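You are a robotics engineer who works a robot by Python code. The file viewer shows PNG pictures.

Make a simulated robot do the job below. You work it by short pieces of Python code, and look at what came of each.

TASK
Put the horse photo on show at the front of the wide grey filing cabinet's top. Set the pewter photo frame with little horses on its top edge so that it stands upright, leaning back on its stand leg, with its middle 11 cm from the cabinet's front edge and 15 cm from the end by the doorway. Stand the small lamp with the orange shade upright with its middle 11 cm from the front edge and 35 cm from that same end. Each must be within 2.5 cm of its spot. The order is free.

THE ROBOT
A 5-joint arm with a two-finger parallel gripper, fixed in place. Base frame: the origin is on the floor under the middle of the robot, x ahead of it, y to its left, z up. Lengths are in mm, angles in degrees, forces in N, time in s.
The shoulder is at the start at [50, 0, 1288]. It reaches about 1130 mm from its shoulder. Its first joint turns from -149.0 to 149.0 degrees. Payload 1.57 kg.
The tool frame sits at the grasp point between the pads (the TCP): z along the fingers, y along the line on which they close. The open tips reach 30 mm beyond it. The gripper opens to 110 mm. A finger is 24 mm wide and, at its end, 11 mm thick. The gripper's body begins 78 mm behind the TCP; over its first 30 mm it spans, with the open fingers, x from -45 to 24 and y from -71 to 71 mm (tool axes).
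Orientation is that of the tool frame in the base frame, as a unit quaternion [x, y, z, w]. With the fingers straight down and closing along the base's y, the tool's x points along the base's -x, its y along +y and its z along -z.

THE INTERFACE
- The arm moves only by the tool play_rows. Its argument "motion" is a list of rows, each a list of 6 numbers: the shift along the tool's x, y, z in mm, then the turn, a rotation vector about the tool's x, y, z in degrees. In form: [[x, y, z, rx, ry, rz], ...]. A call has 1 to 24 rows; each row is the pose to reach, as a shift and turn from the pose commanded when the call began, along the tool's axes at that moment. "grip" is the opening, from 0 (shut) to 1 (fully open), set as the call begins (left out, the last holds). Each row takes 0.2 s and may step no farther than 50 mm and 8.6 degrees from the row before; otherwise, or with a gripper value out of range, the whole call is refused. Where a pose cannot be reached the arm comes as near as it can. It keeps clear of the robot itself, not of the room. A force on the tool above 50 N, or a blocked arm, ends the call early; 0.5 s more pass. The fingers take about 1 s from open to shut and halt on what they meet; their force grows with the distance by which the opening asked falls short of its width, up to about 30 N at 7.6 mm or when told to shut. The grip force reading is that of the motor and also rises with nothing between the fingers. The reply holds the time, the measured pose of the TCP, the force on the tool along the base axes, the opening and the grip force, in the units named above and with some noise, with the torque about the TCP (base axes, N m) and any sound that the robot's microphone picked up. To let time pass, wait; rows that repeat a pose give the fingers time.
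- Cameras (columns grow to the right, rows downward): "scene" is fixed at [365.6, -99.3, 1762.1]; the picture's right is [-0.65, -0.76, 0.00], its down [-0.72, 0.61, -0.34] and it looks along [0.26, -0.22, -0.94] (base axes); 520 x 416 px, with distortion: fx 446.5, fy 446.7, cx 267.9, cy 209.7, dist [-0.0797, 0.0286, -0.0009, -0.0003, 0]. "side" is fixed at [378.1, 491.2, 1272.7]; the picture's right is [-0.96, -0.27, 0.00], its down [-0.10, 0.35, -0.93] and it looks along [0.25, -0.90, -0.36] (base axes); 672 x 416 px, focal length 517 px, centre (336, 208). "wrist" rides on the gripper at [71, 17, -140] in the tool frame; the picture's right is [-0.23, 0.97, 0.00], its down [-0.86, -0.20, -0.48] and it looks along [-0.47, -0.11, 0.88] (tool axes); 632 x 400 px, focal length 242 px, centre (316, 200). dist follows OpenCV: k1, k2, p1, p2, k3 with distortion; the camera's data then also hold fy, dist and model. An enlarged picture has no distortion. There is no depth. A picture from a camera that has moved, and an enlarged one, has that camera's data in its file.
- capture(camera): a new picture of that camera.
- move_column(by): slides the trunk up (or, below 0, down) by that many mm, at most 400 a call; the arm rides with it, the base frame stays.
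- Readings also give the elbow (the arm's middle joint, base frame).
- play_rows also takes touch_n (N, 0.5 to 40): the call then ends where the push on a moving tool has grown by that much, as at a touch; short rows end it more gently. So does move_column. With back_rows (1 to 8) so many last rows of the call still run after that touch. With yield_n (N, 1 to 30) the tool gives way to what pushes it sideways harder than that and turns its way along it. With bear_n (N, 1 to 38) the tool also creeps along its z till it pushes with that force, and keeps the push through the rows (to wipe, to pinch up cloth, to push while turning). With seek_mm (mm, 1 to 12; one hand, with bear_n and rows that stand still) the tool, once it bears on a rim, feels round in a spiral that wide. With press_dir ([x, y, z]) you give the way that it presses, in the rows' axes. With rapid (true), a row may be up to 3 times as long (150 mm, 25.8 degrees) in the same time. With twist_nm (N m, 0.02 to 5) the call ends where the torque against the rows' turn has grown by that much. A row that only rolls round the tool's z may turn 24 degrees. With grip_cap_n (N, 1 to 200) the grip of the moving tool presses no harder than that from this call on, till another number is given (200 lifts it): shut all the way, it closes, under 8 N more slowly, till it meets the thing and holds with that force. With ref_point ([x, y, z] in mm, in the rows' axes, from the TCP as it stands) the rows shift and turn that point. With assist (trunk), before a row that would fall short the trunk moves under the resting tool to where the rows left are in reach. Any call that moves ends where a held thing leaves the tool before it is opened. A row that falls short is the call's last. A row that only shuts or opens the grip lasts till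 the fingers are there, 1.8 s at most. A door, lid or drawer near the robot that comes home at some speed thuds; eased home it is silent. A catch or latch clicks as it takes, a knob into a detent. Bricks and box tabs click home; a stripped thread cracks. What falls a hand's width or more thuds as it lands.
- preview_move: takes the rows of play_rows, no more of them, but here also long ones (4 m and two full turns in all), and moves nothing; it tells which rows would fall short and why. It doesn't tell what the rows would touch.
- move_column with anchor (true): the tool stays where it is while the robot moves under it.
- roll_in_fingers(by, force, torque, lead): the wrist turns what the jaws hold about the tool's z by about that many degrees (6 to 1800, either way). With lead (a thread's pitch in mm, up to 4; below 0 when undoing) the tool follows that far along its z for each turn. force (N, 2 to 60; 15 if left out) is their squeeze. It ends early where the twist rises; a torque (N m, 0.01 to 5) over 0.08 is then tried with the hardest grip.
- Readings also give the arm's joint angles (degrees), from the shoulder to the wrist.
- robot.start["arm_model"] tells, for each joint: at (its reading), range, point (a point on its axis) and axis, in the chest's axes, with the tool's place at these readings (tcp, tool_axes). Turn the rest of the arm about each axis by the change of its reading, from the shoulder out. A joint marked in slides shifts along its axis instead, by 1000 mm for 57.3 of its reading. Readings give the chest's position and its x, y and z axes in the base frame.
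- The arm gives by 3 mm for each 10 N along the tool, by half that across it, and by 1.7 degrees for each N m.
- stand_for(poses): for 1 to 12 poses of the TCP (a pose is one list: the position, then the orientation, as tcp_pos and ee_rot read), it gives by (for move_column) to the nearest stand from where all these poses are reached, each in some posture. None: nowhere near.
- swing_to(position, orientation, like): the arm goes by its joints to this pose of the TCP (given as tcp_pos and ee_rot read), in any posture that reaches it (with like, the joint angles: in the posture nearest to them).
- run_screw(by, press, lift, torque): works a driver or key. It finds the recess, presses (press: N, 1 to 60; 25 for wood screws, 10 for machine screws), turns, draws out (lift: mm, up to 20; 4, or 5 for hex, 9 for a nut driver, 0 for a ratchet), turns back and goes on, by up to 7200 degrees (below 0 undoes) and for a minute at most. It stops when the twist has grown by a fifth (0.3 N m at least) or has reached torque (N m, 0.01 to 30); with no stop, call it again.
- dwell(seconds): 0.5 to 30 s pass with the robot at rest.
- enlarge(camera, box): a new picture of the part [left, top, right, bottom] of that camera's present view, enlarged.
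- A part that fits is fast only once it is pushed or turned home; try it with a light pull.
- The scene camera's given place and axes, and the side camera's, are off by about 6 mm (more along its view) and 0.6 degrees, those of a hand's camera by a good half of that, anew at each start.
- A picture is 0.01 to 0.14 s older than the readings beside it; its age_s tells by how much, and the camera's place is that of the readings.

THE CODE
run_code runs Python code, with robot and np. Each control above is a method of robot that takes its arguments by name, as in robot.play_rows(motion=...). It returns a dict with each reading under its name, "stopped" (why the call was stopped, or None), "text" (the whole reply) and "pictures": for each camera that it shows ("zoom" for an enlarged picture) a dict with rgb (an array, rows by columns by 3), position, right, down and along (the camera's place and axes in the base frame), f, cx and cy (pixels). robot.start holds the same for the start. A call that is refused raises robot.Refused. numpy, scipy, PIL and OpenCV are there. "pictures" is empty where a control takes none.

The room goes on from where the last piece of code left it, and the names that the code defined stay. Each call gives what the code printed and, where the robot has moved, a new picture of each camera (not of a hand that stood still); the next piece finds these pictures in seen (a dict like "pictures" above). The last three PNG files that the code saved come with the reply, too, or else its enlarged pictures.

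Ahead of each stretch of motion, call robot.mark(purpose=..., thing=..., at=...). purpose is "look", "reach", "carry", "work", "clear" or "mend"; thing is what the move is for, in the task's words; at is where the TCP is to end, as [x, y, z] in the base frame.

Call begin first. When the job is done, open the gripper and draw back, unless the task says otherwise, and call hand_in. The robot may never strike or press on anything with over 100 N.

Request:
begin()

```text
The code runs in /workdir/runs/start0.
time: 0.0
tcp_pos: [280.8, -518.9, 1050.7]
ee_rot: [0.0, 1.0, 0.0, -0.001]
force: [0.1, 0.1, -0.2]
ft_torque: [0.0, -0.01, 0.0]
grip_width: 109.9
finger_force: 0.1
joint angles: [66.0, 0.0, 0.0, 2.7, 0.0, -90.0, -66.0]
elbow: [241.2, -428.0, 1288.9]
trunk travel left (down, up): [-783.0, 187.0]
chest position: [-0.2, -1.0, 1287.3]
chest axes: [[1.0, 0.0002, 0.0002], [-0.0002, 1.0, 0.0], [-0.0002, 0.0, 1.0]]
at 0 s; pictures: scene, wrist, side
```

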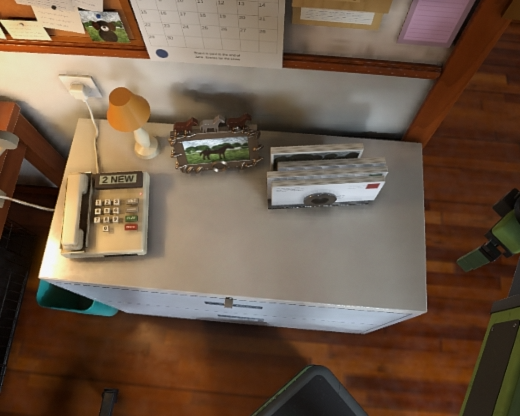

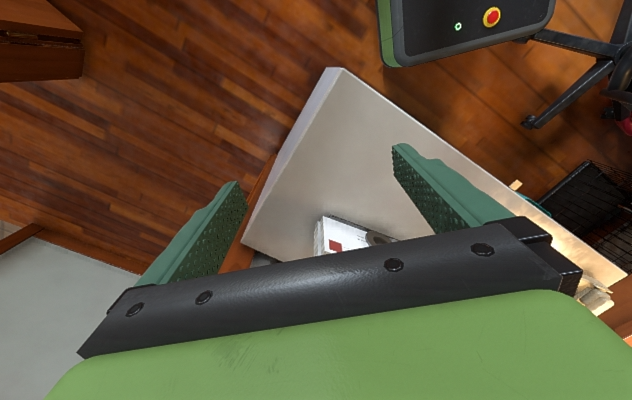

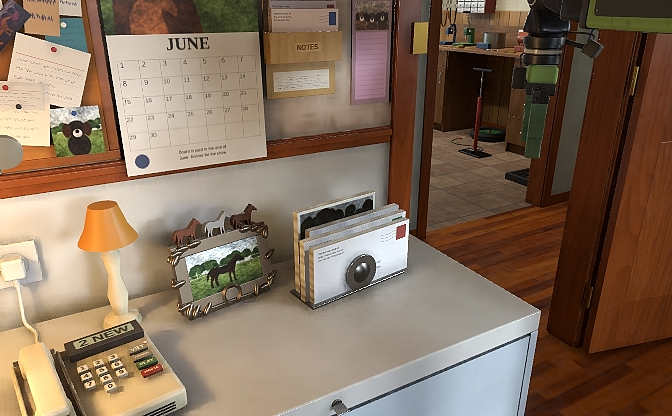

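```python
from PIL import Image
import cv2
s=robot.start
print({k:v for k,v in s.items() if k not in('pictures','text')})
for c,p in s['pictures'].items():
    print(c,{k:v for k,v in p.items() if k!='rgb'})
z1=robot.enlarge(camera='side',box=[150,180,310,340])['pictures']['zoom']
z2=robot.enlarge(camera='scene',box=[155,85,285,195])['pictures']['zoom']
z3=robot.enlarge(camera='side',box=[20,180,200,360])['pictures']['zoom']
print({k:v for k,v in z1.items() if k!='rgb'},z1['rgb'].shape)
```

```text
{'stopped': None, 'time': 0.0, 'tcp_pos': [280.8, -518.9, 1050.7], 'ee_rot': [0.0, 1.0, 0.0, -0.001], 'force': [0.1, 0.1, -0.2], 'ft_torque': [0.0, -0.01, 0.0], 'grip_width': 109.9, 'finger_force': 0.1, 'joint angles': [66.0, 0.0, 0.0, 2.7, 0.0, -90.0, -66.0], 'elbow': [241.2, -428.0, 1288.9], 'trunk travel left (down, up)': [-783.0, 187.0], 'chest position': [-0.2, -1.0, 1287.3], 'chest axes': [[1.0, 0.0002, 0.0002], [-0.0002, 1.0, 0.0], [-0.0002, 0.0, 1.0]], 'arm_model': {'at': [66.03, 0.0, 0.0, 2.73, 0.0, -90.0, -66.04], 'range': [[-147.0, 147.0], [0.0, 0.0], [0.0, 0.0], [0.0, 22.0], [-164.0, 164.0], [-115.0, 115.0], [-172.0, 172.0]], 'point': [[50.2, 0.0, -109.9], [50.2, 0.0, 0.1], [212.7, -365.5, 0.1], [240.2, -427.2, 0.1], [240.2, -427.2, 0.1], [280.8, -518.6, 0.1], [280.8, -518.6, -64.9]], 'axis': [[-0.0002, 0.0, -1.0], [0.0, 0.0, 0.0], [0.0, 0.0, 0.0], [0.4063, -0.9138, 0.0], [0.4063, -0.9138, 0.0], [-0.9137, -0.4063, 0.0003], [-0.0003, 0.0, -1.0]], 'slides': [False, False, False, True, False, False, False], 'tcp': [280.8, -518.6, -237.9], 'tool_axes': [[-1.0, -0.0002, 0.0003], [-0.0002, 1.0, 0.0], [-0.0003, 0.0, -1.0]]}}
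scene {'position': array([ 365.6,  -99.3, 1762.1]), 'right': array([-0.6479, -0.7617,  0.    ]), 'down': array([-0.7172,  0.61  , -0.337 ]), 'along': array([ 0.2567, -0.2184, -0.9415]), 'f': 446.5, 'cx': 267.9, 'cy': 209.7, 'fy': 446.7, 'dist': array([-0.0797,  0.0286, -0.0009, -0.0003,  0.    ]), 'model': 'radial', 'age_s': 0.083}
wrist {'position': array([ 209.3, -502.4, 1189.6]), 'right': array([2.264e-01, 9.740e-01, 5.000e-04]), 'down': array([ 0.8553, -0.1991,  0.4785]), 'along': array([ 0.4662, -0.1079, -0.878 ]), 'f': 241.6, 'cx': 316.0, 'cy': 200.0, 'age_s': 0.043}
side {'position': array([ 378.1,  491.2, 1272.7]), 'right': array([-0.9641, -0.2654,  0.    ]), 'down': array([-0.0953,  0.3462, -0.9333]), 'along': array([ 0.2477, -0.8999, -0.3591]), 'f': 516.7, 'cx': 336.0, 'cy': 208.0, 'age_s': 0.061}
{'position': array([ 378.1,  491.2, 1272.7]), 'right': array([-0.9641, -0.2654,  0.    ]), 'down': array([-0.0953,  0.3462, -0.9333]), 'along': array([ 0.2477, -0.8999, -0.3591]), 'f': 1343.4, 'cx': 611.6, 'cy': 72.8, 'age_s': 0.061} (416, 672, 3)
at 0 s; pictures: 002_zoom.png, 003_zoom.png, 004_zoom.png
```

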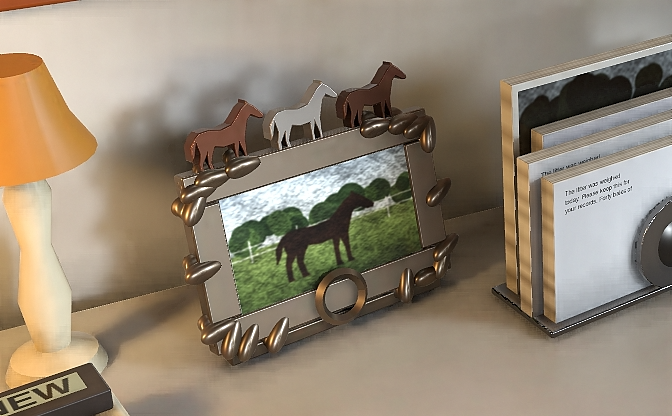

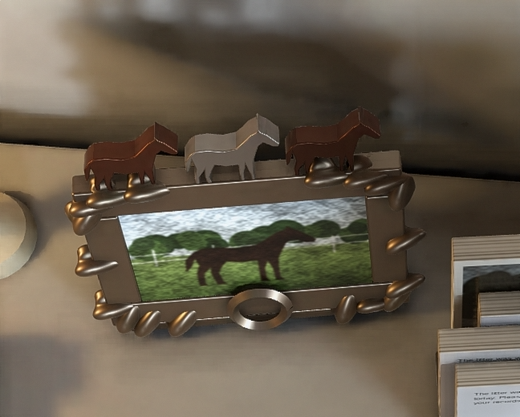

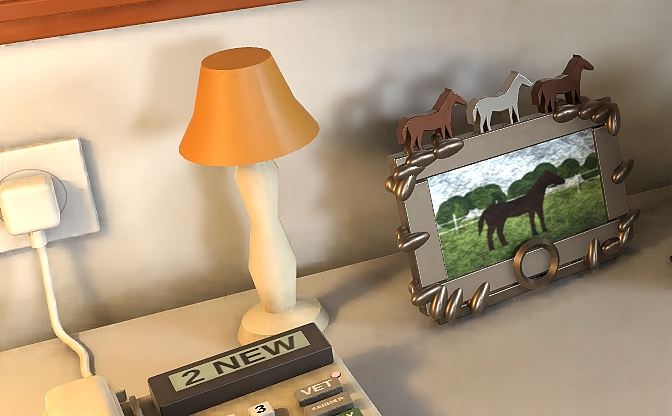

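```python
from scipy.spatial.transform import Rotation as Rot
P=s['pictures']
def ray(p,u,v):
    f=p['f'];fy=p.get('fy',f)
    if p.get('dist') is not None and np.any(p['dist']):
        K=np.array([[f,0,p['cx']],[0,fy,p['cy']],[0,0,1]])
        x,y=cv2.undistortPoints(np.array([[[u,v]]],float),K,np.array(p['dist'])).ravel()
    else: x=(u-p['cx'])/f;y=(v-p['cy'])/fy
    d=x*np.array(p['right'])+y*np.array(p['down'])+np.array(p['along'])
    return np.array(p['position'],float),d/np.linalg.norm(d)
def tri(*obs):
    A=np.zeros((3,3));b=np.zeros(3);R=[]
    for p,u,v in obs:
        o,d=ray(p,u,v);M=np.eye(3)-np.outer(d,d);A+=M;b+=M@o;R.append((o,M))
    X=np.linalg.solve(A,b)
    return X.round(1),[round(float(np.linalg.norm(M@(X-o))),1) for o,M in R]
def onz(p,u,v,z):
    o,d=ray(p,u,v);return o+d*(z-o[2])/d[2]
def proj(p,X):
    X=np.atleast_2d(X)-p['position']
    x=X@p['right']/(X@p['along']);y=X@p['down']/(X@p['along'])
    if p.get('dist') is not None and np.any(p['dist']):
        k1,k2,p1,p2,k3=p['dist'];r=x*x+y*y;g=1+k1*r+k2*r*r+k3*r**3
        x,y=x*g+2*p1*x*y+p2*(r+2*x*x),y*g+p1*(r+2*y*y)+2*p2*x*y
    return np.c_[x*p['f']+p['cx'],y*p.get('fy',p['f'])+p['cy']]
def Z(cam,box): return robot.enlarge(camera=cam,box=box)['pictures']['zoom']
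def save(p,name,k=2):
    im=Image.fromarray(p['rgb']);im.resize((im.width*k,im.height*k),Image.LANCZOS).save(name)
print(tri((P['scene'],427,311),(P['side'],541,311),(P['wrist'],345,68)))
print(tri((P['scene'],422,143),(P['wrist'],241,241)))
save(P['scene'],'a.png',3);save(P['side'],'b.png');save(P['wrist'],'c.png')
```

```text
(array([ 220.9, -456.5,  722.5]), [3.2, 2.1, 2.6])
(array([ 526.2, -765.2,  725.8]), [3.9, 3.9])
at 0 s; pictures: a.png, b.png, c.png
```

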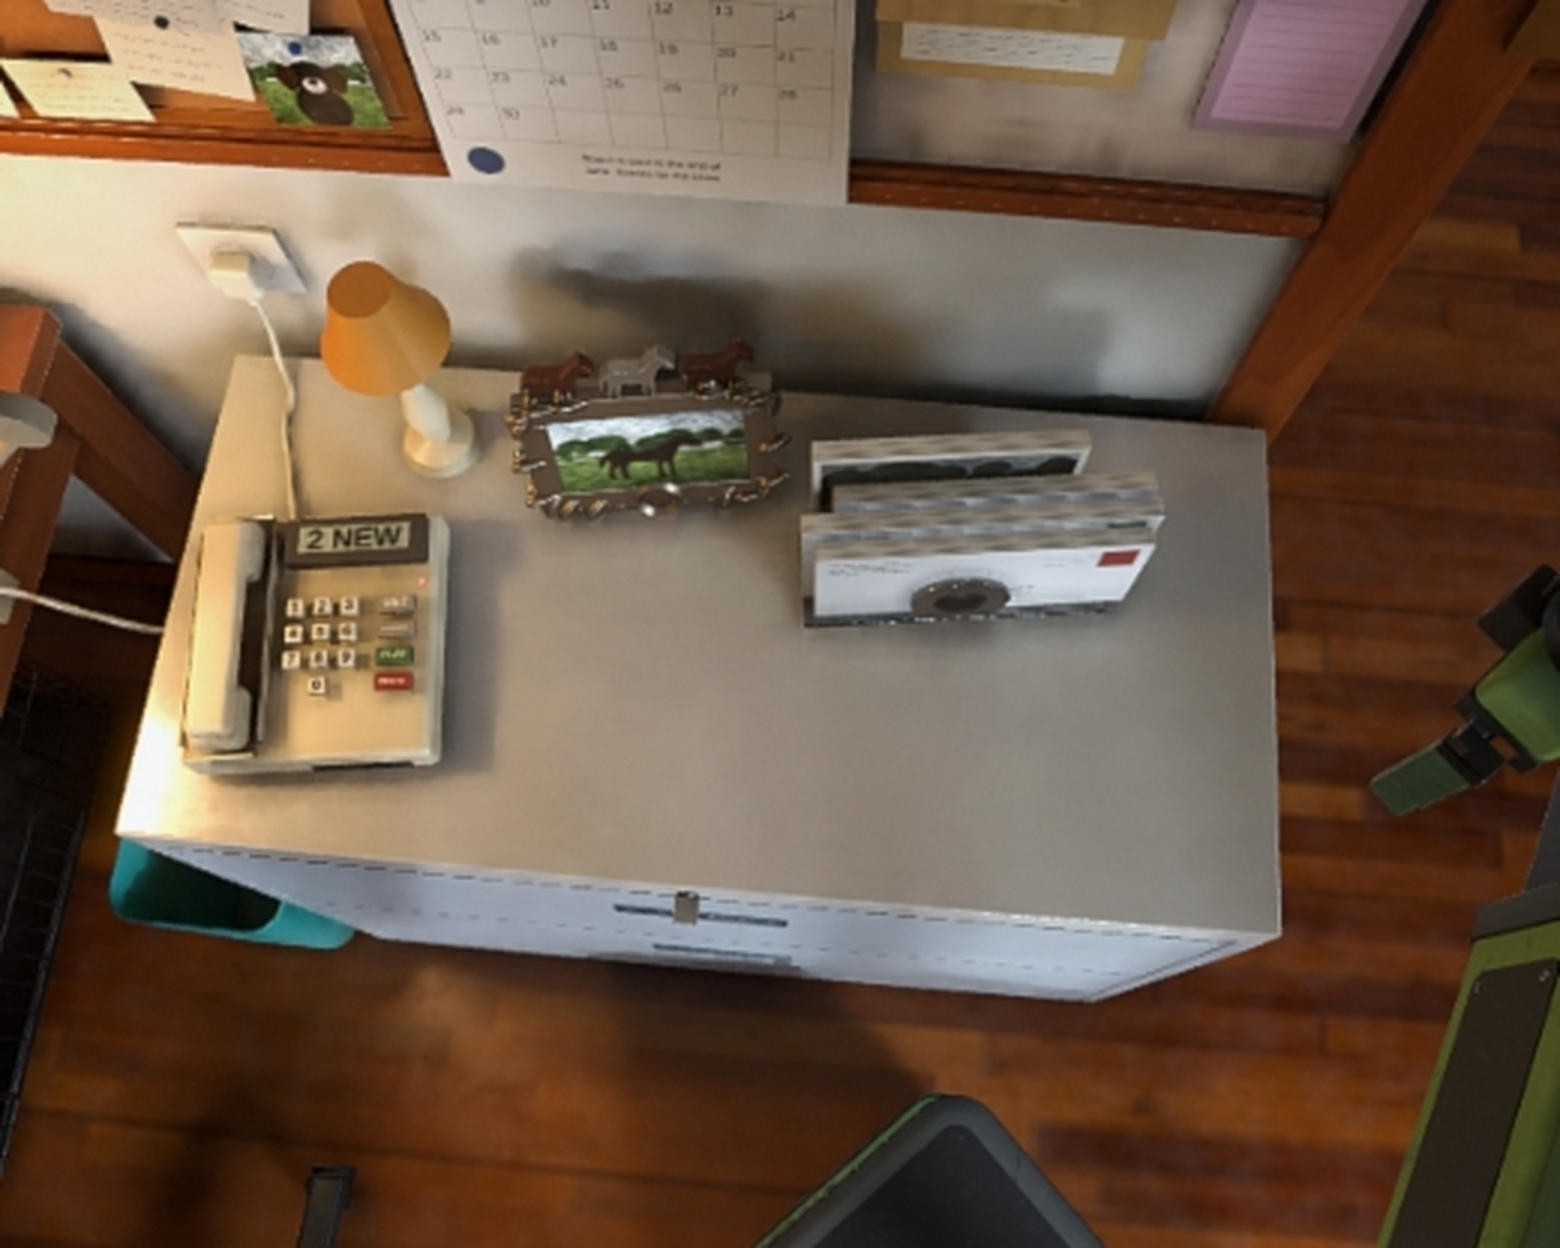

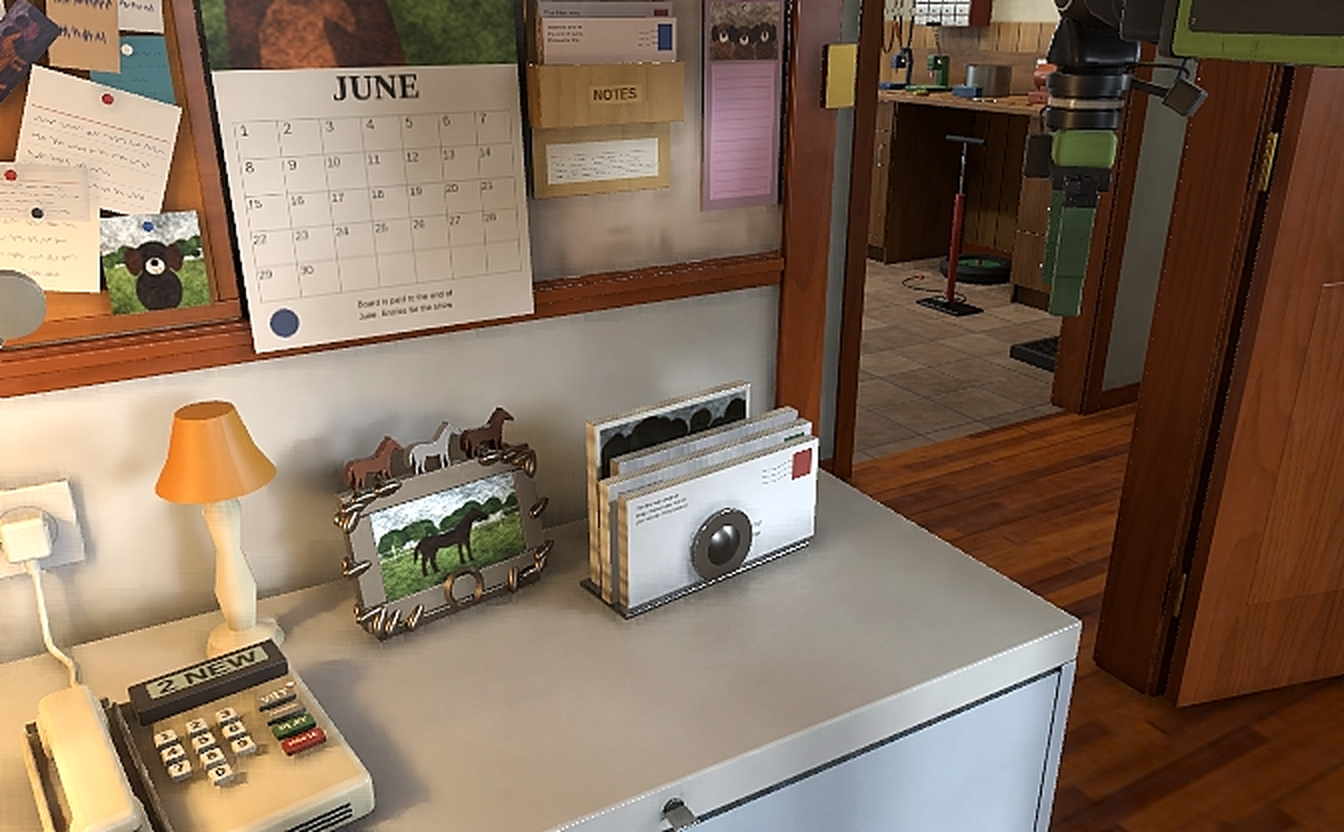

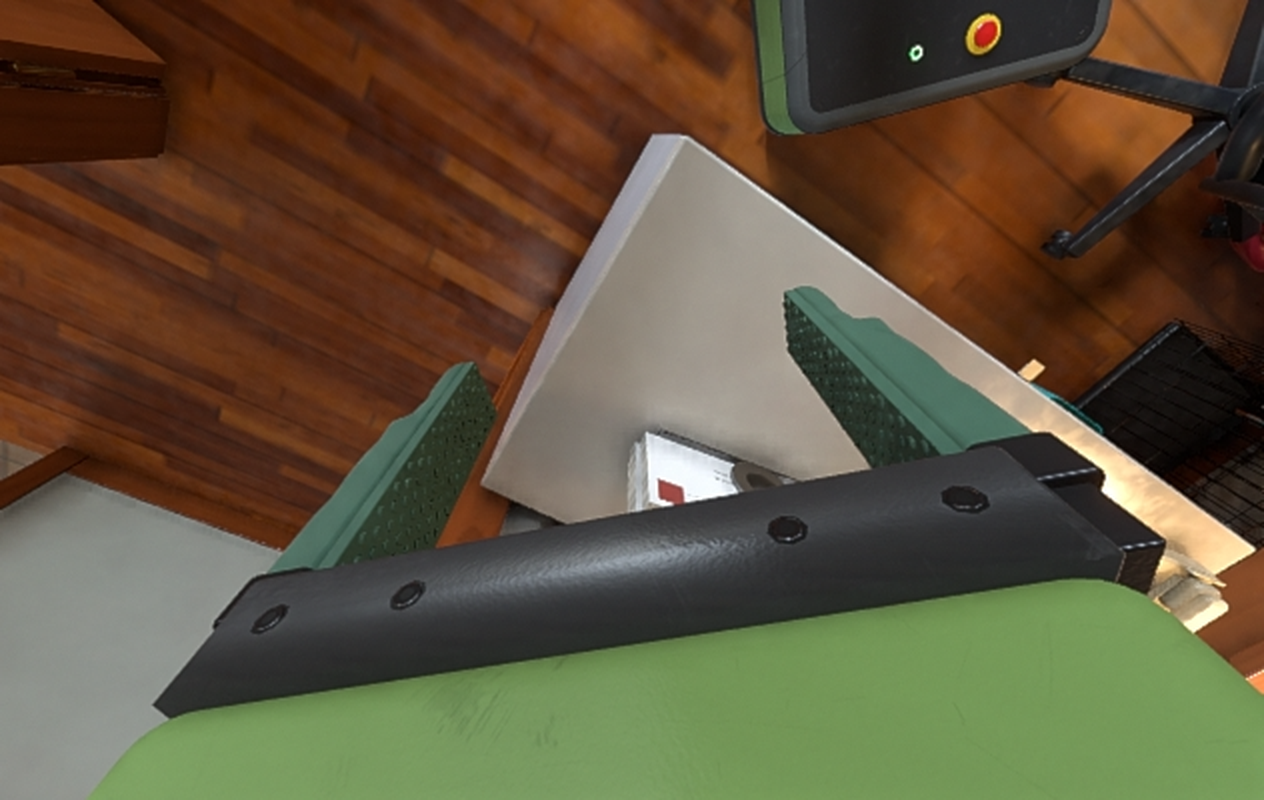

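```python
sc,sd,wr=P['scene'],P['side'],P['wrist']
for z in (722,):
    C=[onz(sc,u/3-.33,v/3-.33,z) for u,v in[(1281,934),(1266,430),(237,355),(116,833)]]
    print(np.round(C,1)); print([np.linalg.norm(C[i]-C[(i+1)%4]) for i in range(4)])
    print([np.degrees(np.arctan2(*(C[(i+1)%4]-C[i])[[1,0]])) for i in range(4)])
print(tri((sc,116/3,833/3),(wr,1255/2,549/2)))
zl=Z('scene',[95,80,175,165]); save(zl,'a.png')
zf=Z('scene',[163,95,270,190]); save(zf,'b.png')
zs=Z('side',[150,195,300,330]); save(zs,'c.png')
```

```text
[[ 220.5 -459.3  722. ]
 [ 528.2 -771.5  722. ]
 [1183.6 -120.2  722. ]
 [ 874.1  189.8  722. ]]
[np.float64(438.33128093226026), np.float64(923.9717306991008), np.float64(438.0364974140173), np.float64(921.2044550297668)]
[np.float64(-45.407037555877764), np.float64(44.82118773908076), np.float64(134.95477913894626), np.float64(-135.1970045655253)]
(array([868.6, 192. , 722.4]), [4.7, 4.7])
at 0 s; pictures: a.png, b.png, c.png
```

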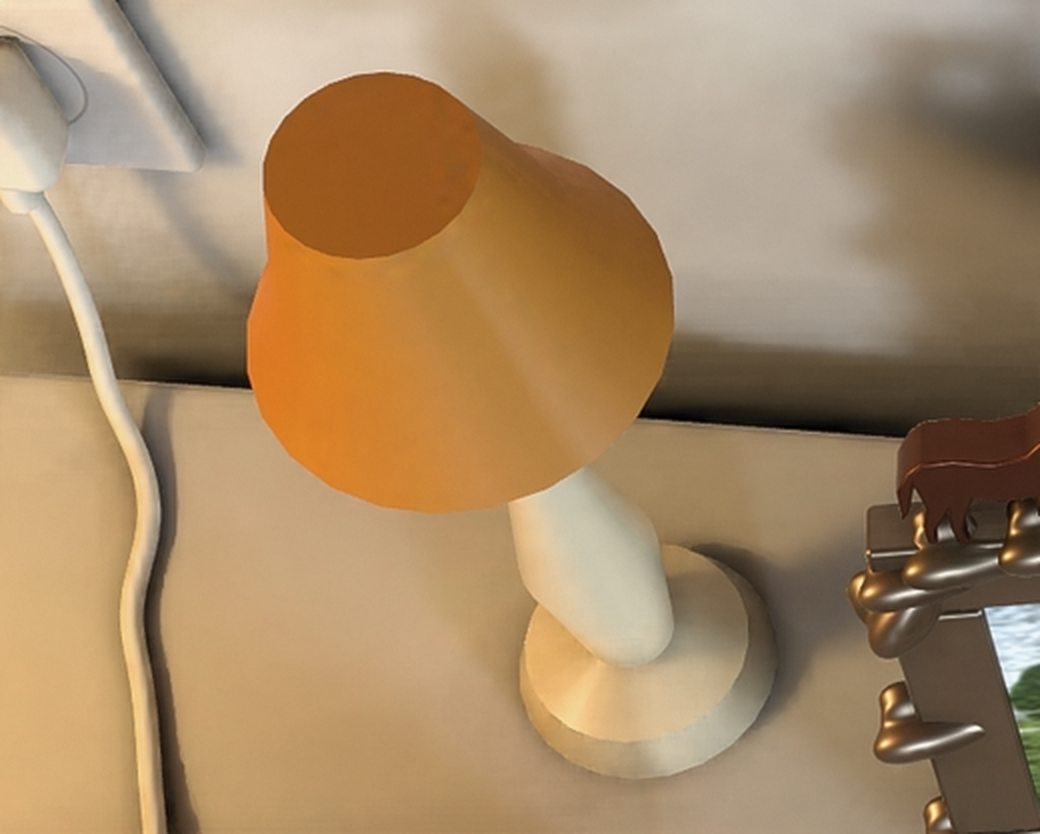

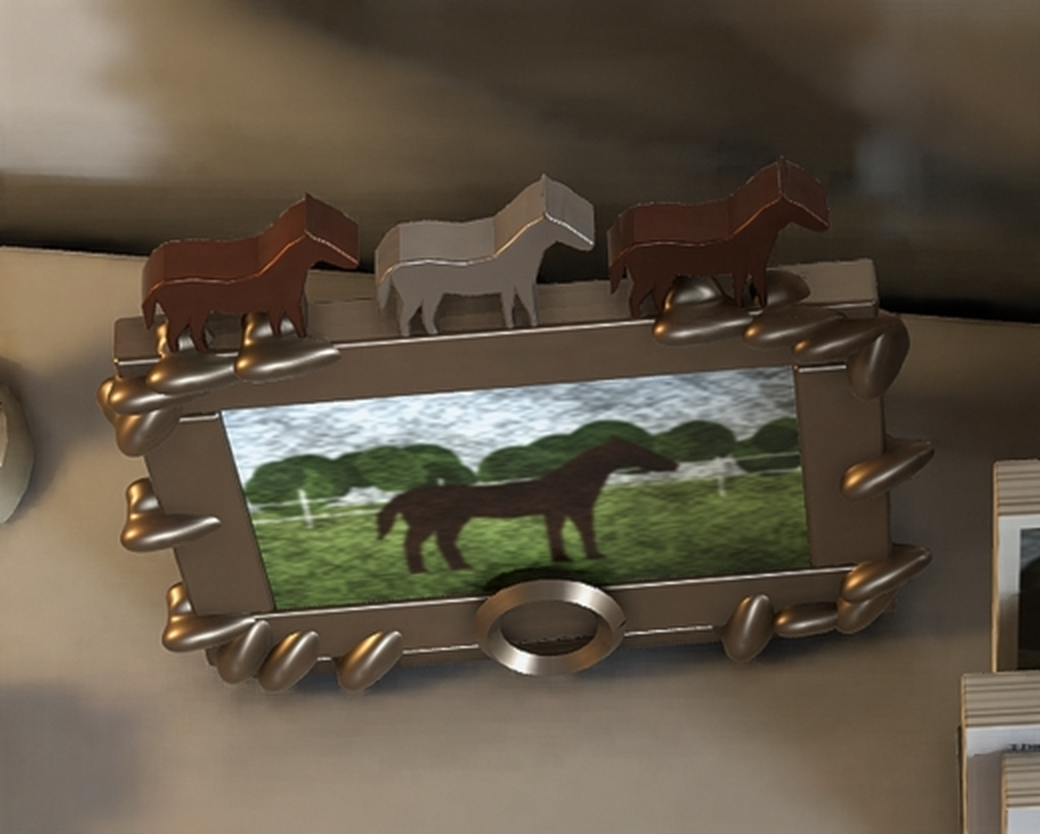

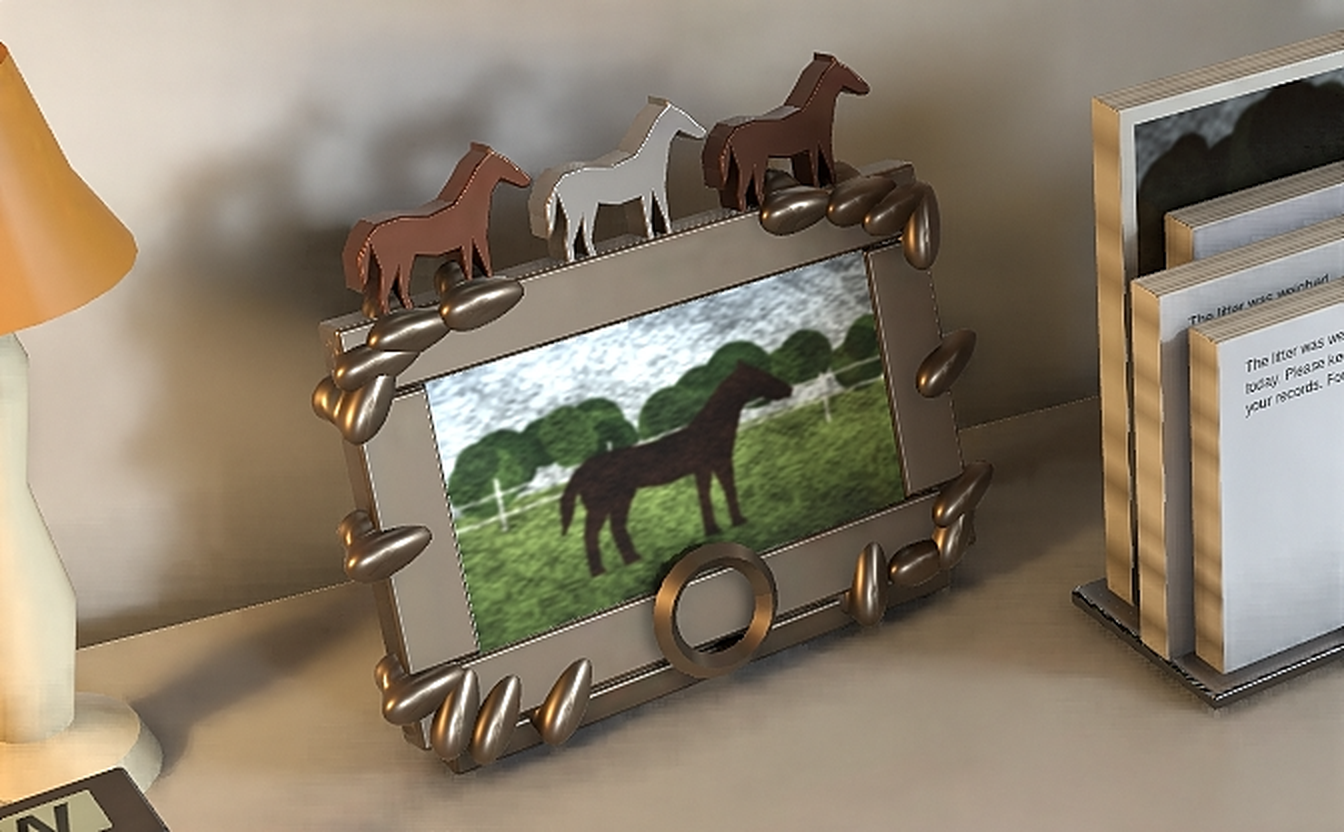

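```python
def T2(p,a,q,b,k=2): return tri((p,a[0]/k,a[1]/k),(q,b[0]/k,b[1]/k))
O=np.array([220.7,-457.5,722.]); eu=np.array([np.cos(np.radians(45)),np.sin(np.radians(45)),0]); ev=np.array([eu[1],-eu[0],0]); ez=np.array([0,0,1.])
def cab(X): X=np.array(X)-O; return np.round([X@eu,X@ev,X[2]],1)
pts={'pTL':((221,409),(426,380)),'pTR':((794,366),(864,251)),'pBR':((811,567),(906,497)),'pBL':((275,610),(480,652)),
'fTL':((115,361),(338,332)),'fTR':((877,302),(914,167)),'nose1':((358,266),(529,183)),'nose2':((592,247),(706,135)),'nose3':((828,228),(868,90)),'ear2':((546,212),(668,100)),'ear2b':((544,175),(649,97)),'fTLb':((115,320),(319,323)),'ring':((551,626),(717,610)),'hoof':((415,572),(597,575))}
F={}
for k,(a,b) in pts.items():
    X,e=T2(zf,a,zs,b);F[k]=X;print(k,X,e,cab(X))
w=(F['pTL']-F['pTR']+F['pBL']-F['pBR'])/2;h=(F['pTL']-F['pBL']+F['pTR']-F['pBR'])/2
print(w,np.linalg.norm(w),np.degrees(np.arctan2(w[1],w[0])),h,np.linalg.norm(h),np.degrees(np.arccos(h[2]/np.linalg.norm(h))))
zl2=Z('side',[50,190,170,340]); save(zl2,'a.png')
save(Z('side',[280,180,420,320]),'b.png');save(Z('side',[480,0,640,170]),'c.png')
```

```text
pTL [ 876.9 -269.6  841.6] [2.2, 2.2] [596.9 331.1 119.6]
pTR [ 788.4 -394.4  841. ] [2.3, 2.3] [446.  356.8 119. ]
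pBR [ 773.5 -383.7  757. ] [2.4, 2.4] [443.1 338.7  35. ]
pBL [ 862.2 -258.7  755.8] [2.0, 2.0] [594.2 313.   33.8]
fTL [ 894.  -252.9  863.2] [2.0, 2.0] [620.8 331.4 141.2]
fTR [ 778.5 -415.9  863.6] [2.2, 2.2] [423.8 365.  141.6]
nose1 [ 860.3 -311.7  890.9] [2.5, 2.5] [555.4 349.2 168.9]
nose2 [ 825.1 -360.6  891.6] [2.1, 2.1] [495.9 358.9 169.6]
nose3 [ 790.5 -410.1  892. ] [2.5, 2.5] [436.4 369.4 170. ]
ear2 [ 833.7 -354.   905.2] [2.3, 2.3] [506.6 360.3 183.2]
ear2b [ 844.1 -361.1  902.4] [2.4, 2.4] [509.  372.6 180.4]
fTLb [ 905.2 -260.4  861.3] [2.2, 2.2] [623.4 344.6 139.3]
ring [ 812.1 -318.1  744.8] [2.1, 2.1] [516.8 319.6  22.8]
hoof [ 840.6 -294.5  766.4] [1.8, 1.8] [553.6 323.1  44.4]
[ 88.6 124.9  -0.3] 153.13412421795476 54.64934944316779 [ 14.8 -10.8  84.9] 86.85441842531677 12.177782405241803
at 0 s; pictures: a.png, b.png, c.png
```

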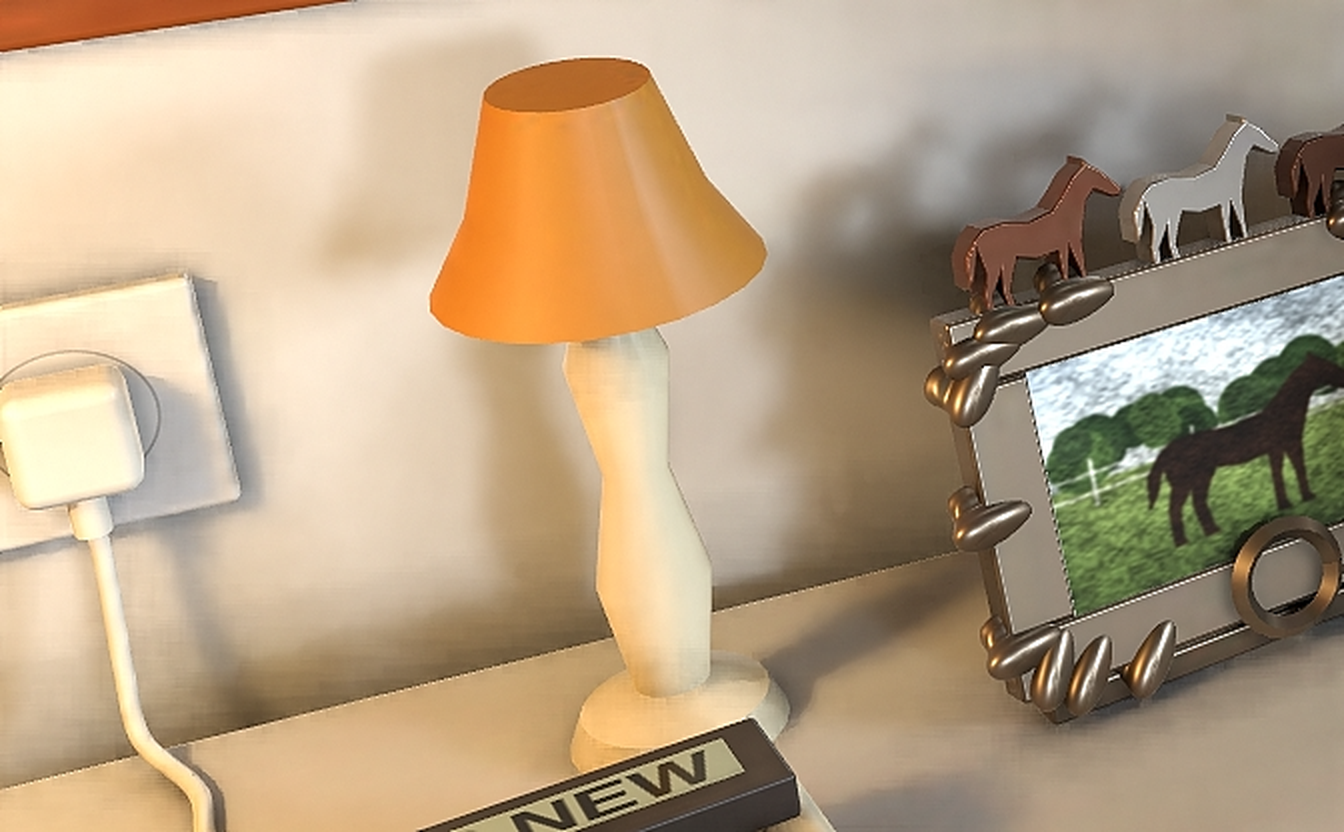

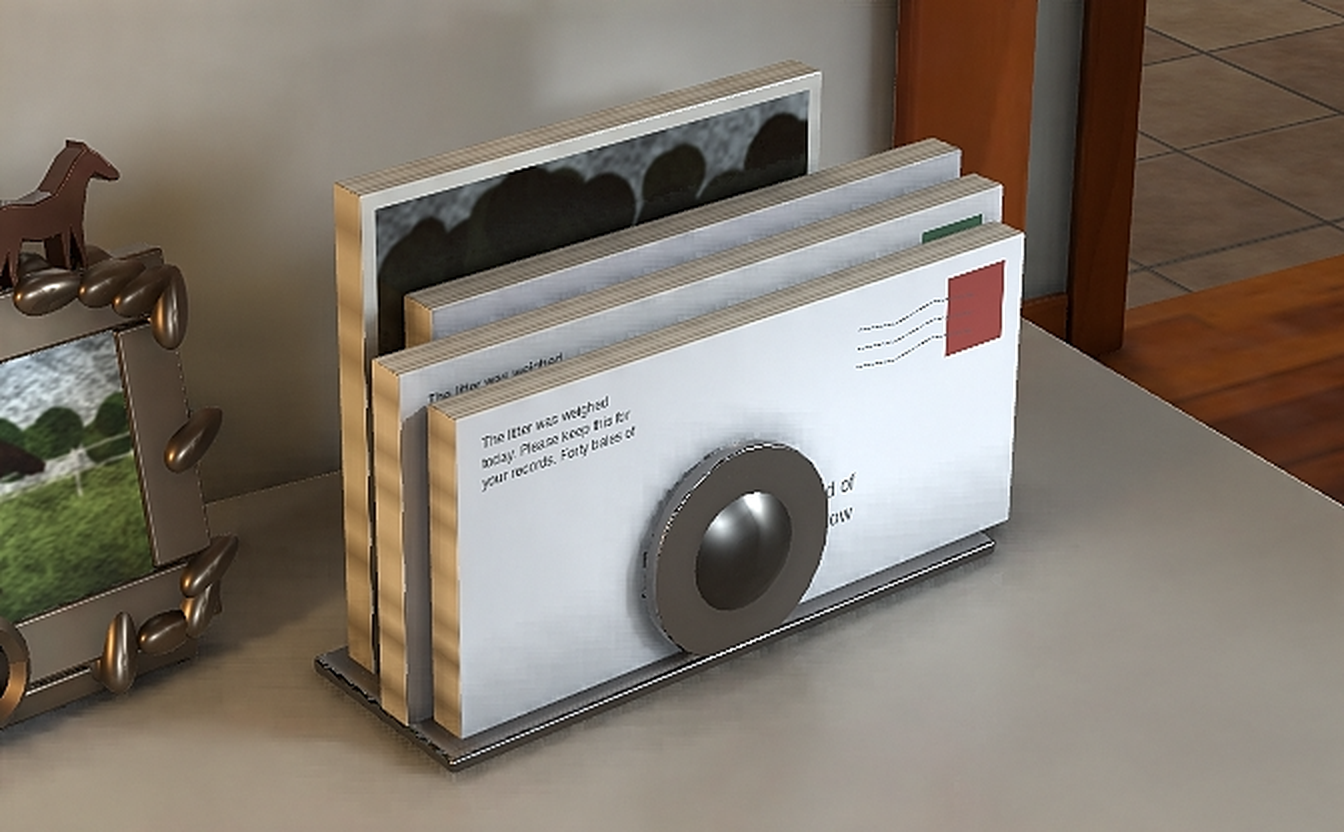

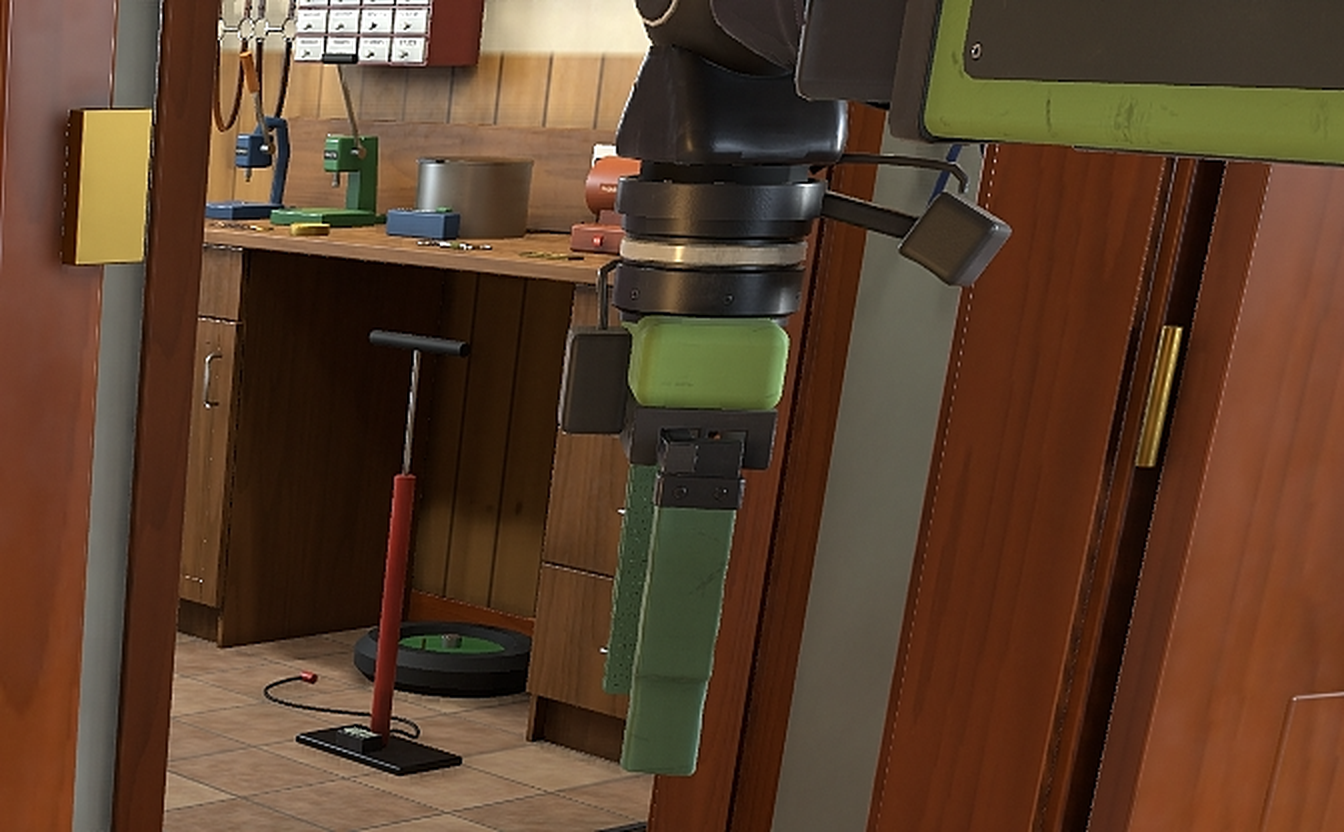

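```python
X,e=T2(zl,(372,165),zl2,(567,85));print('top',X,e,cab(X));Ltop=X
X,e=T2(zl,(461,326),zl2,(598,278));print('shade bottom',X,e,cab(X))
X,e=T2(zl,(648,664),zl2,(681,730));print('base',X,e,cab(X))
print(onz(zl,648/2,664/2,722))
# profile
def prof(p,l,r,ax):
    out=[]
    for u,v in (l,r):
        o,d=ray(p,u/2,v/2);t=((ax[:2]-o[:2])@d[:2])/(d[:2]@d[:2]);out.append(o+t*d)
    return np.linalg.norm((out[0]-out[1])[:2]).round(1),[round(a[2]-722,1) for a in out],((out[0]+out[1])/2).round(1)
for l,r in[((483,96),(651,72)),((430,303),(767,254)),((564,372),(668,350)),((599,470),(669,462)),((595,585),(712,563)),((628,680),(710,668)),((571,745),(790,710))]:
    print(prof(zl2,l,r,Ltop))
def t3(n,a,b):
    X,e=tri((sc,a[0]/3-.33,a[1]/3-.33),(sd,b[0]/2-.25,b[1]/2-.25));print(n,X,e,cab(X))
t3('phone disp TR',(428,513),(273,639));t3('disp TL',(288,519),(128,689));t3('phone FR',(440,757),(372,778))
t3('handset top',(232,525),(62,692))
t3('holder FL',(805,627),(627,619));t3('letter TR',(1157,537),(818,440));t3('letter TL',(815,559),(629,503));t3('backTL',(812,442),(587,423));t3('backTR',(1090,432),(744,381))
t3('cal BL',(449,179),(256,353));t3('cal BR',(847,204),(534,313));t3('rail',(1320,205),(782,260));t3('key',(686,921),(690,825));t3('notes',(1137,88),(668,187));t3('notes2',(1170,38),(683,120))
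t3('socket',(272,228),(68,480))
```

```text
top [ 990.5 -211.1  953.6] [2.3, 2.3] [718.6 370.1 231.6]
shade bottom [ 991.5 -211.4  887. ] [2.5, 2.5] [719.1 371.  165. ]
base [ 990.9 -212.2  716.6] [2.0, 2.0] [718.1 371.2  -5.4]
[ 985.47512672 -212.2784027   722.        ]
(np.float64(48.5), [np.float64(233.5), np.float64(233.5)], array([ 991.3, -209.6,  955.5]))
(np.float64(99.6), [np.float64(169.0), np.float64(166.3)], array([ 989.8, -208.2,  889.7]))
(np.float64(31.5), [np.float64(136.5), np.float64(137.7)], array([ 991.5, -209.9,  859.1]))
(np.float64(21.2), [np.float64(99.6), np.float64(97.6)], array([ 991.6, -209.9,  820.6]))
(np.float64(36.4), [np.float64(58.3), np.float64(57.4)], array([ 991.2, -210. ,  779.9]))
(np.float64(25.7), [np.float64(20.3), np.float64(17.9)], array([ 991.8, -209.7,  741.1]))
(np.float64(69.3), [np.float64(1.2), np.float64(-4.7)], array([ 990.2, -209.6,  720.2]))
phone disp TR [ 916.4 -160.2  767.6] [2.1, 2.1] [702.2 281.7  45.6]
disp TL [988.1 -68.5 766. ] [1.2, 1.2] [817.7 267.6  44. ]
phone FR [752.3 -47.2 746.3] [4.9, 4.9] [666.   85.8  24.3]
handset top [1005.3  -29.4  785.9] [4.9, 4.9] [857.5 252.1  63.9]
holder FL [ 652.5 -342.4  721.8] [1.4, 1.4] [ 3.867e+02  2.239e+02 -2.000e-01]
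letter TR [ 502.  -563.3  841.1] [0.6, 0.6] [124.1 273.7 119.1]
letter TL [ 654.  -354.8  842.5] [0.1, 0.1] [379.  233.8 120.5]
backTL [ 707.4 -395.3  902.9] [1.6, 1.6] [388.1 300.2 180.9]
backTR [ 583.2 -552.9  905.4] [1.8, 1.8] [188.9 323.8 183.4]
cal BL [1009.1 -309.8  975.6] [0.6, 0.6] [661.9 453.  253.6]
cal BR [ 807.3 -512.4  975.6] [2.1, 2.1] [376.  453.6 253.6]
rail [ 581.5 -756.5  995.6] [0.2, 0.2] [ 43.7 466.5 273.6]
key [ 531.7 -117.7  695.1] [0.1, 0.1] [460.2 -20.4 -26.9]
notes [ 693.  -649.4 1094.2] [4.3, 4.3] [198.3 469.7 372.2]
notes2 [ 670.1 -628.4 1169.5] [4.4, 4.4] [196.9 438.6 447.5]
socket [1148.  -200.9  874. ] [0.9, 0.9] [837.1 474.3 152. ]
at 0 s; pictures: none, as the robot has not moved
```

```python
R0=Rot.from_quat(s['ee_rot']);p0=np.array(s['tcp_pos'])
def tool_onx(u,v,x):
    o,d=ray(wr,u/2,v/2);o=R0.inv().apply(o-p0);d=R0.inv().apply(d);return (o+d*(x-o[0])/d[0]).round(1)
for n,u,v,x in[('rail L top',153,706,22),('rail L bot',252,597,22),('rail R bot',1003,448,22),('rail R top',1123,548,22),('green L',90,798,24),('green L2',180,713,24),('green R',1262,690,24),('green R2',1120,582,24),('tipR',808,286,12),('tipRi',783,293,12),('tipL',472,362,12),('blockR',1050,434,14)]:
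    print(n,tool_onx(u,v,x))
def W(u,v,z): return O+u*eu+v*ev+z*ez
def Rframe(yaw,tilt):
    a=np.radians(yaw);t=np.radians(tilt)
    wdir=np.array([np.cos(a),np.sin(a),0]);back=np.array([np.sin(a),-np.cos(a),0])
    z=-(np.cos(t)*ez+np.sin(t)*back);x=-wdir;y=np.cross(z,x)
    return Rot.from_matrix(np.c_[x,y,z])
def rel(pc,Rc,p,R): return list(np.r_[Rc.inv().apply(p-pc),(Rc.inv()*R).as_rotvec(degrees=True)].round(3))
for t in (12,10,8):
    print(t,robot.stand_for(poses=[list(W(522,356,145))+list(Rframe(54.65,t).as_quat())])['text'])
print(robot.preview_move(motion=[[0,0,d,0,0,0] for d in (10,20,30,40,50,60,80,100,150)])['text'])
print(robot.preview_move(motion=[[0,0,-d,0,0,0] for d in (10,20,30,40,50,60,80,100,150)])['text'])
save(Z('scene',[440,170,520,290]),'a.png');save(Z('side',[90,0,280,190]),'b.png')
```

```text
rail L top [  22.   -59.6 -102.3]
rail L bot [ 22.  -58.  -85.6]
rail R bot [ 22.  59. -82.]
rail R top [  22.    59.1 -100.9]
green L [  24.   -54.5 -113.6]
green L2 [  24.   -51.2 -105.3]
green R [  24.    55.5 -116.8]
green R2 [  24.    54.1 -106.1]
tipR [12.  66.9 30.9]
tipRi [12.  57.6 29.4]
tipL [ 12.  -59.6  29.2]
blockR [ 14.   74.  -71.5]
12 by: None
10 by: None
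8 by: None
would fall short: row 1, 2, 3, 4, 5, 6, 7, 8, 9 (row 1: the arm can't take that pose from this posture; short by 10.0 mm and 0.0 degrees; the last pose is in reach with the trunk moved by -150.0 mm; with assist the robot looks for a place from which the rows are in reach)
would fall short: row 1, 2, 3, 4, 5, 6, 7, 8, 9 (row 1: the arm can't take that pose from this posture; short by 10.0 mm and 0.0 degrees; the last pose is in reach with the trunk moved by 150.0 mm; with assist the robot looks for a place from which the rows are in reach)
at 0 s; pictures: scene, wrist, side, a.png, b.png
```

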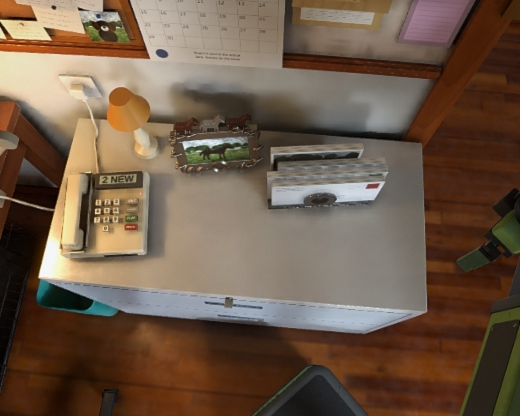

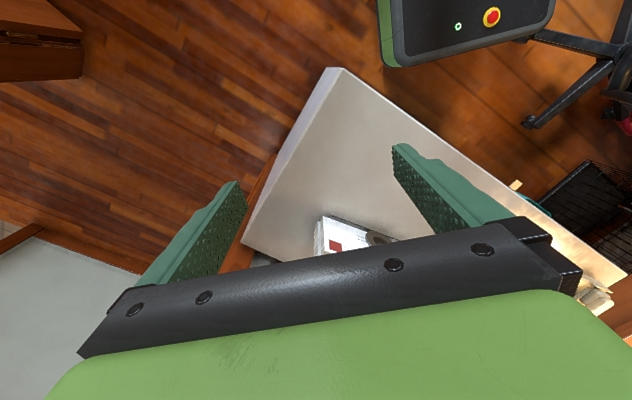

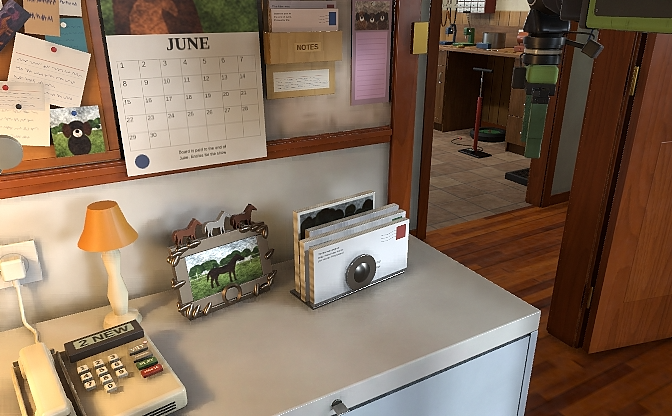

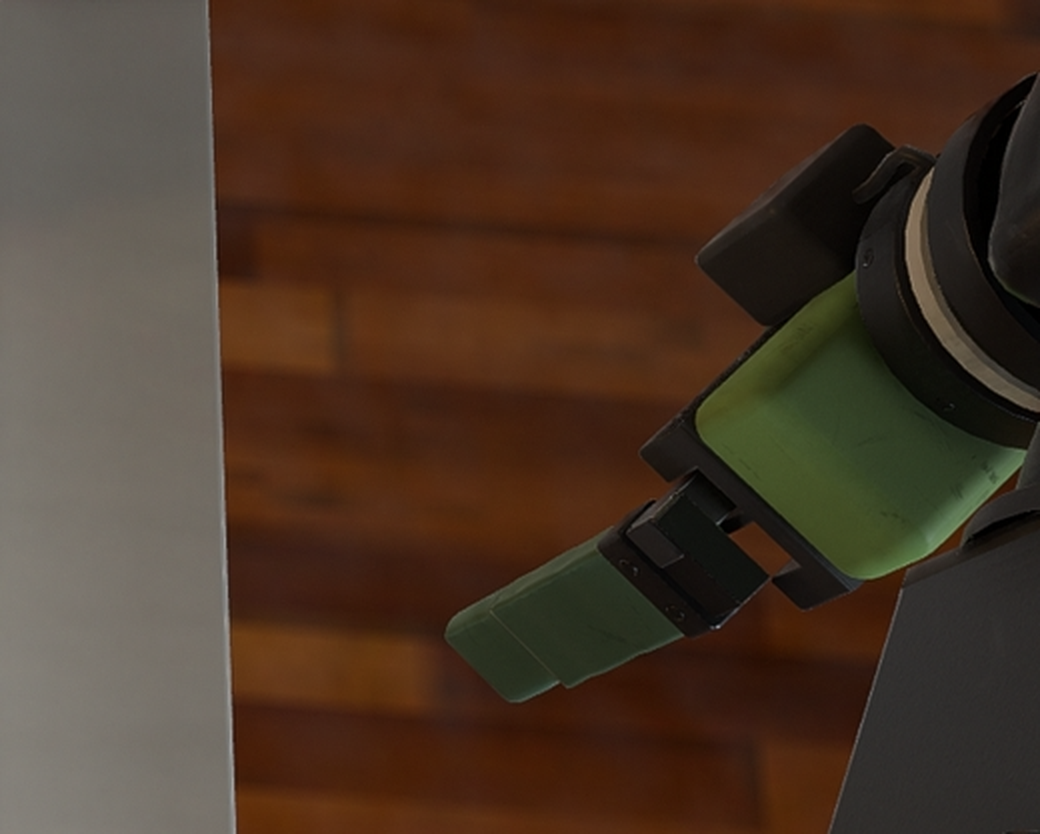

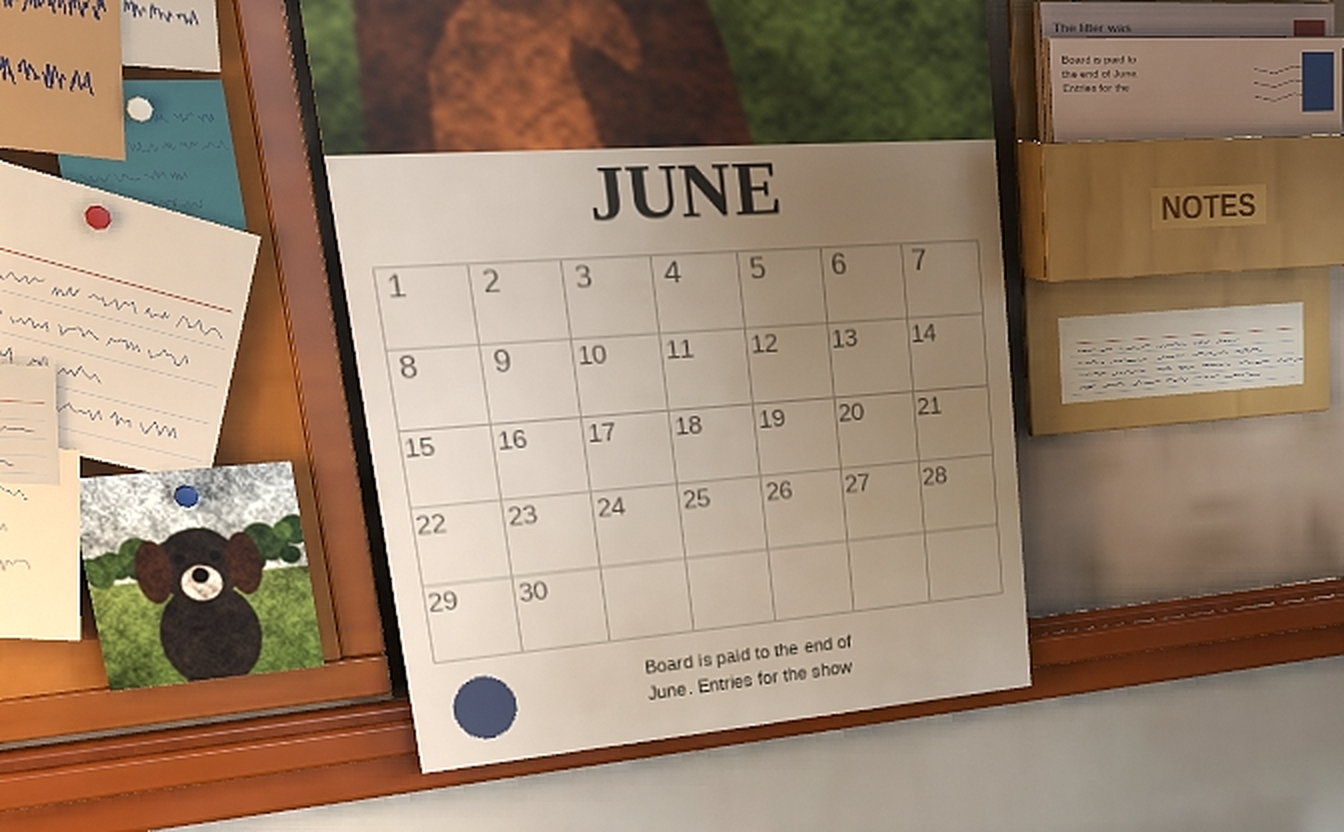

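```python
SH=np.array([50.,-1.,0]);LW=238.
def wrist(p,R): return p-LW*R.apply([0,0,1])
def rad(p,R): return np.linalg.norm((wrist(p,R)-SH)[:2])
zw=wrist(p0,R0)[2]
def lvl(p,R,zw):
    p=np.array(p,float);p[2]+=zw-wrist(p,R)[2];return p
for t in (12,10,8,6,4,0):
    R=Rframe(54.65,t);p=W(522,356,145)
    print(t,round(rad(p,R)),robot.stand_for(poses=[list(p)+list(R.as_quat())])['text'],robot.preview_move(motion=[rel(p0,R0,lvl(p,R,zw),R)])['text'])
R=Rframe(45,12);p=W(150,115,145)
print(round(rad(p,R)),robot.stand_for(poses=[list(p)+list(R.as_quat())])['text'],robot.preview_move(motion=[rel(p0,R0,lvl(p,R,zw),R)])['text'])
```

```text
12 910 by: None would fall short: row 1 (row 1: joint 2 at its end (1 is at the shoulder); short by 14.0 mm and 1.0 degrees; no clear posture reaches the last pose from here; with assist the robot looks for a place from which the rows are in reach)
10 902 by: None would fall short: row 1 (row 1: joint 2 at its end (1 is at the shoulder); short by 5.0 mm and 0.0 degrees; no clear posture reaches the last pose from here; with assist the robot looks for a place from which the rows are in reach)
8 894 by: None every row is in reach
6 885 by: None every row is in reach
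4 877 by: None every row is in reach
0 861 by: None every row is in reach
610 by: None every row is in reach
at 0 s; pictures: scene, wrist, side
```

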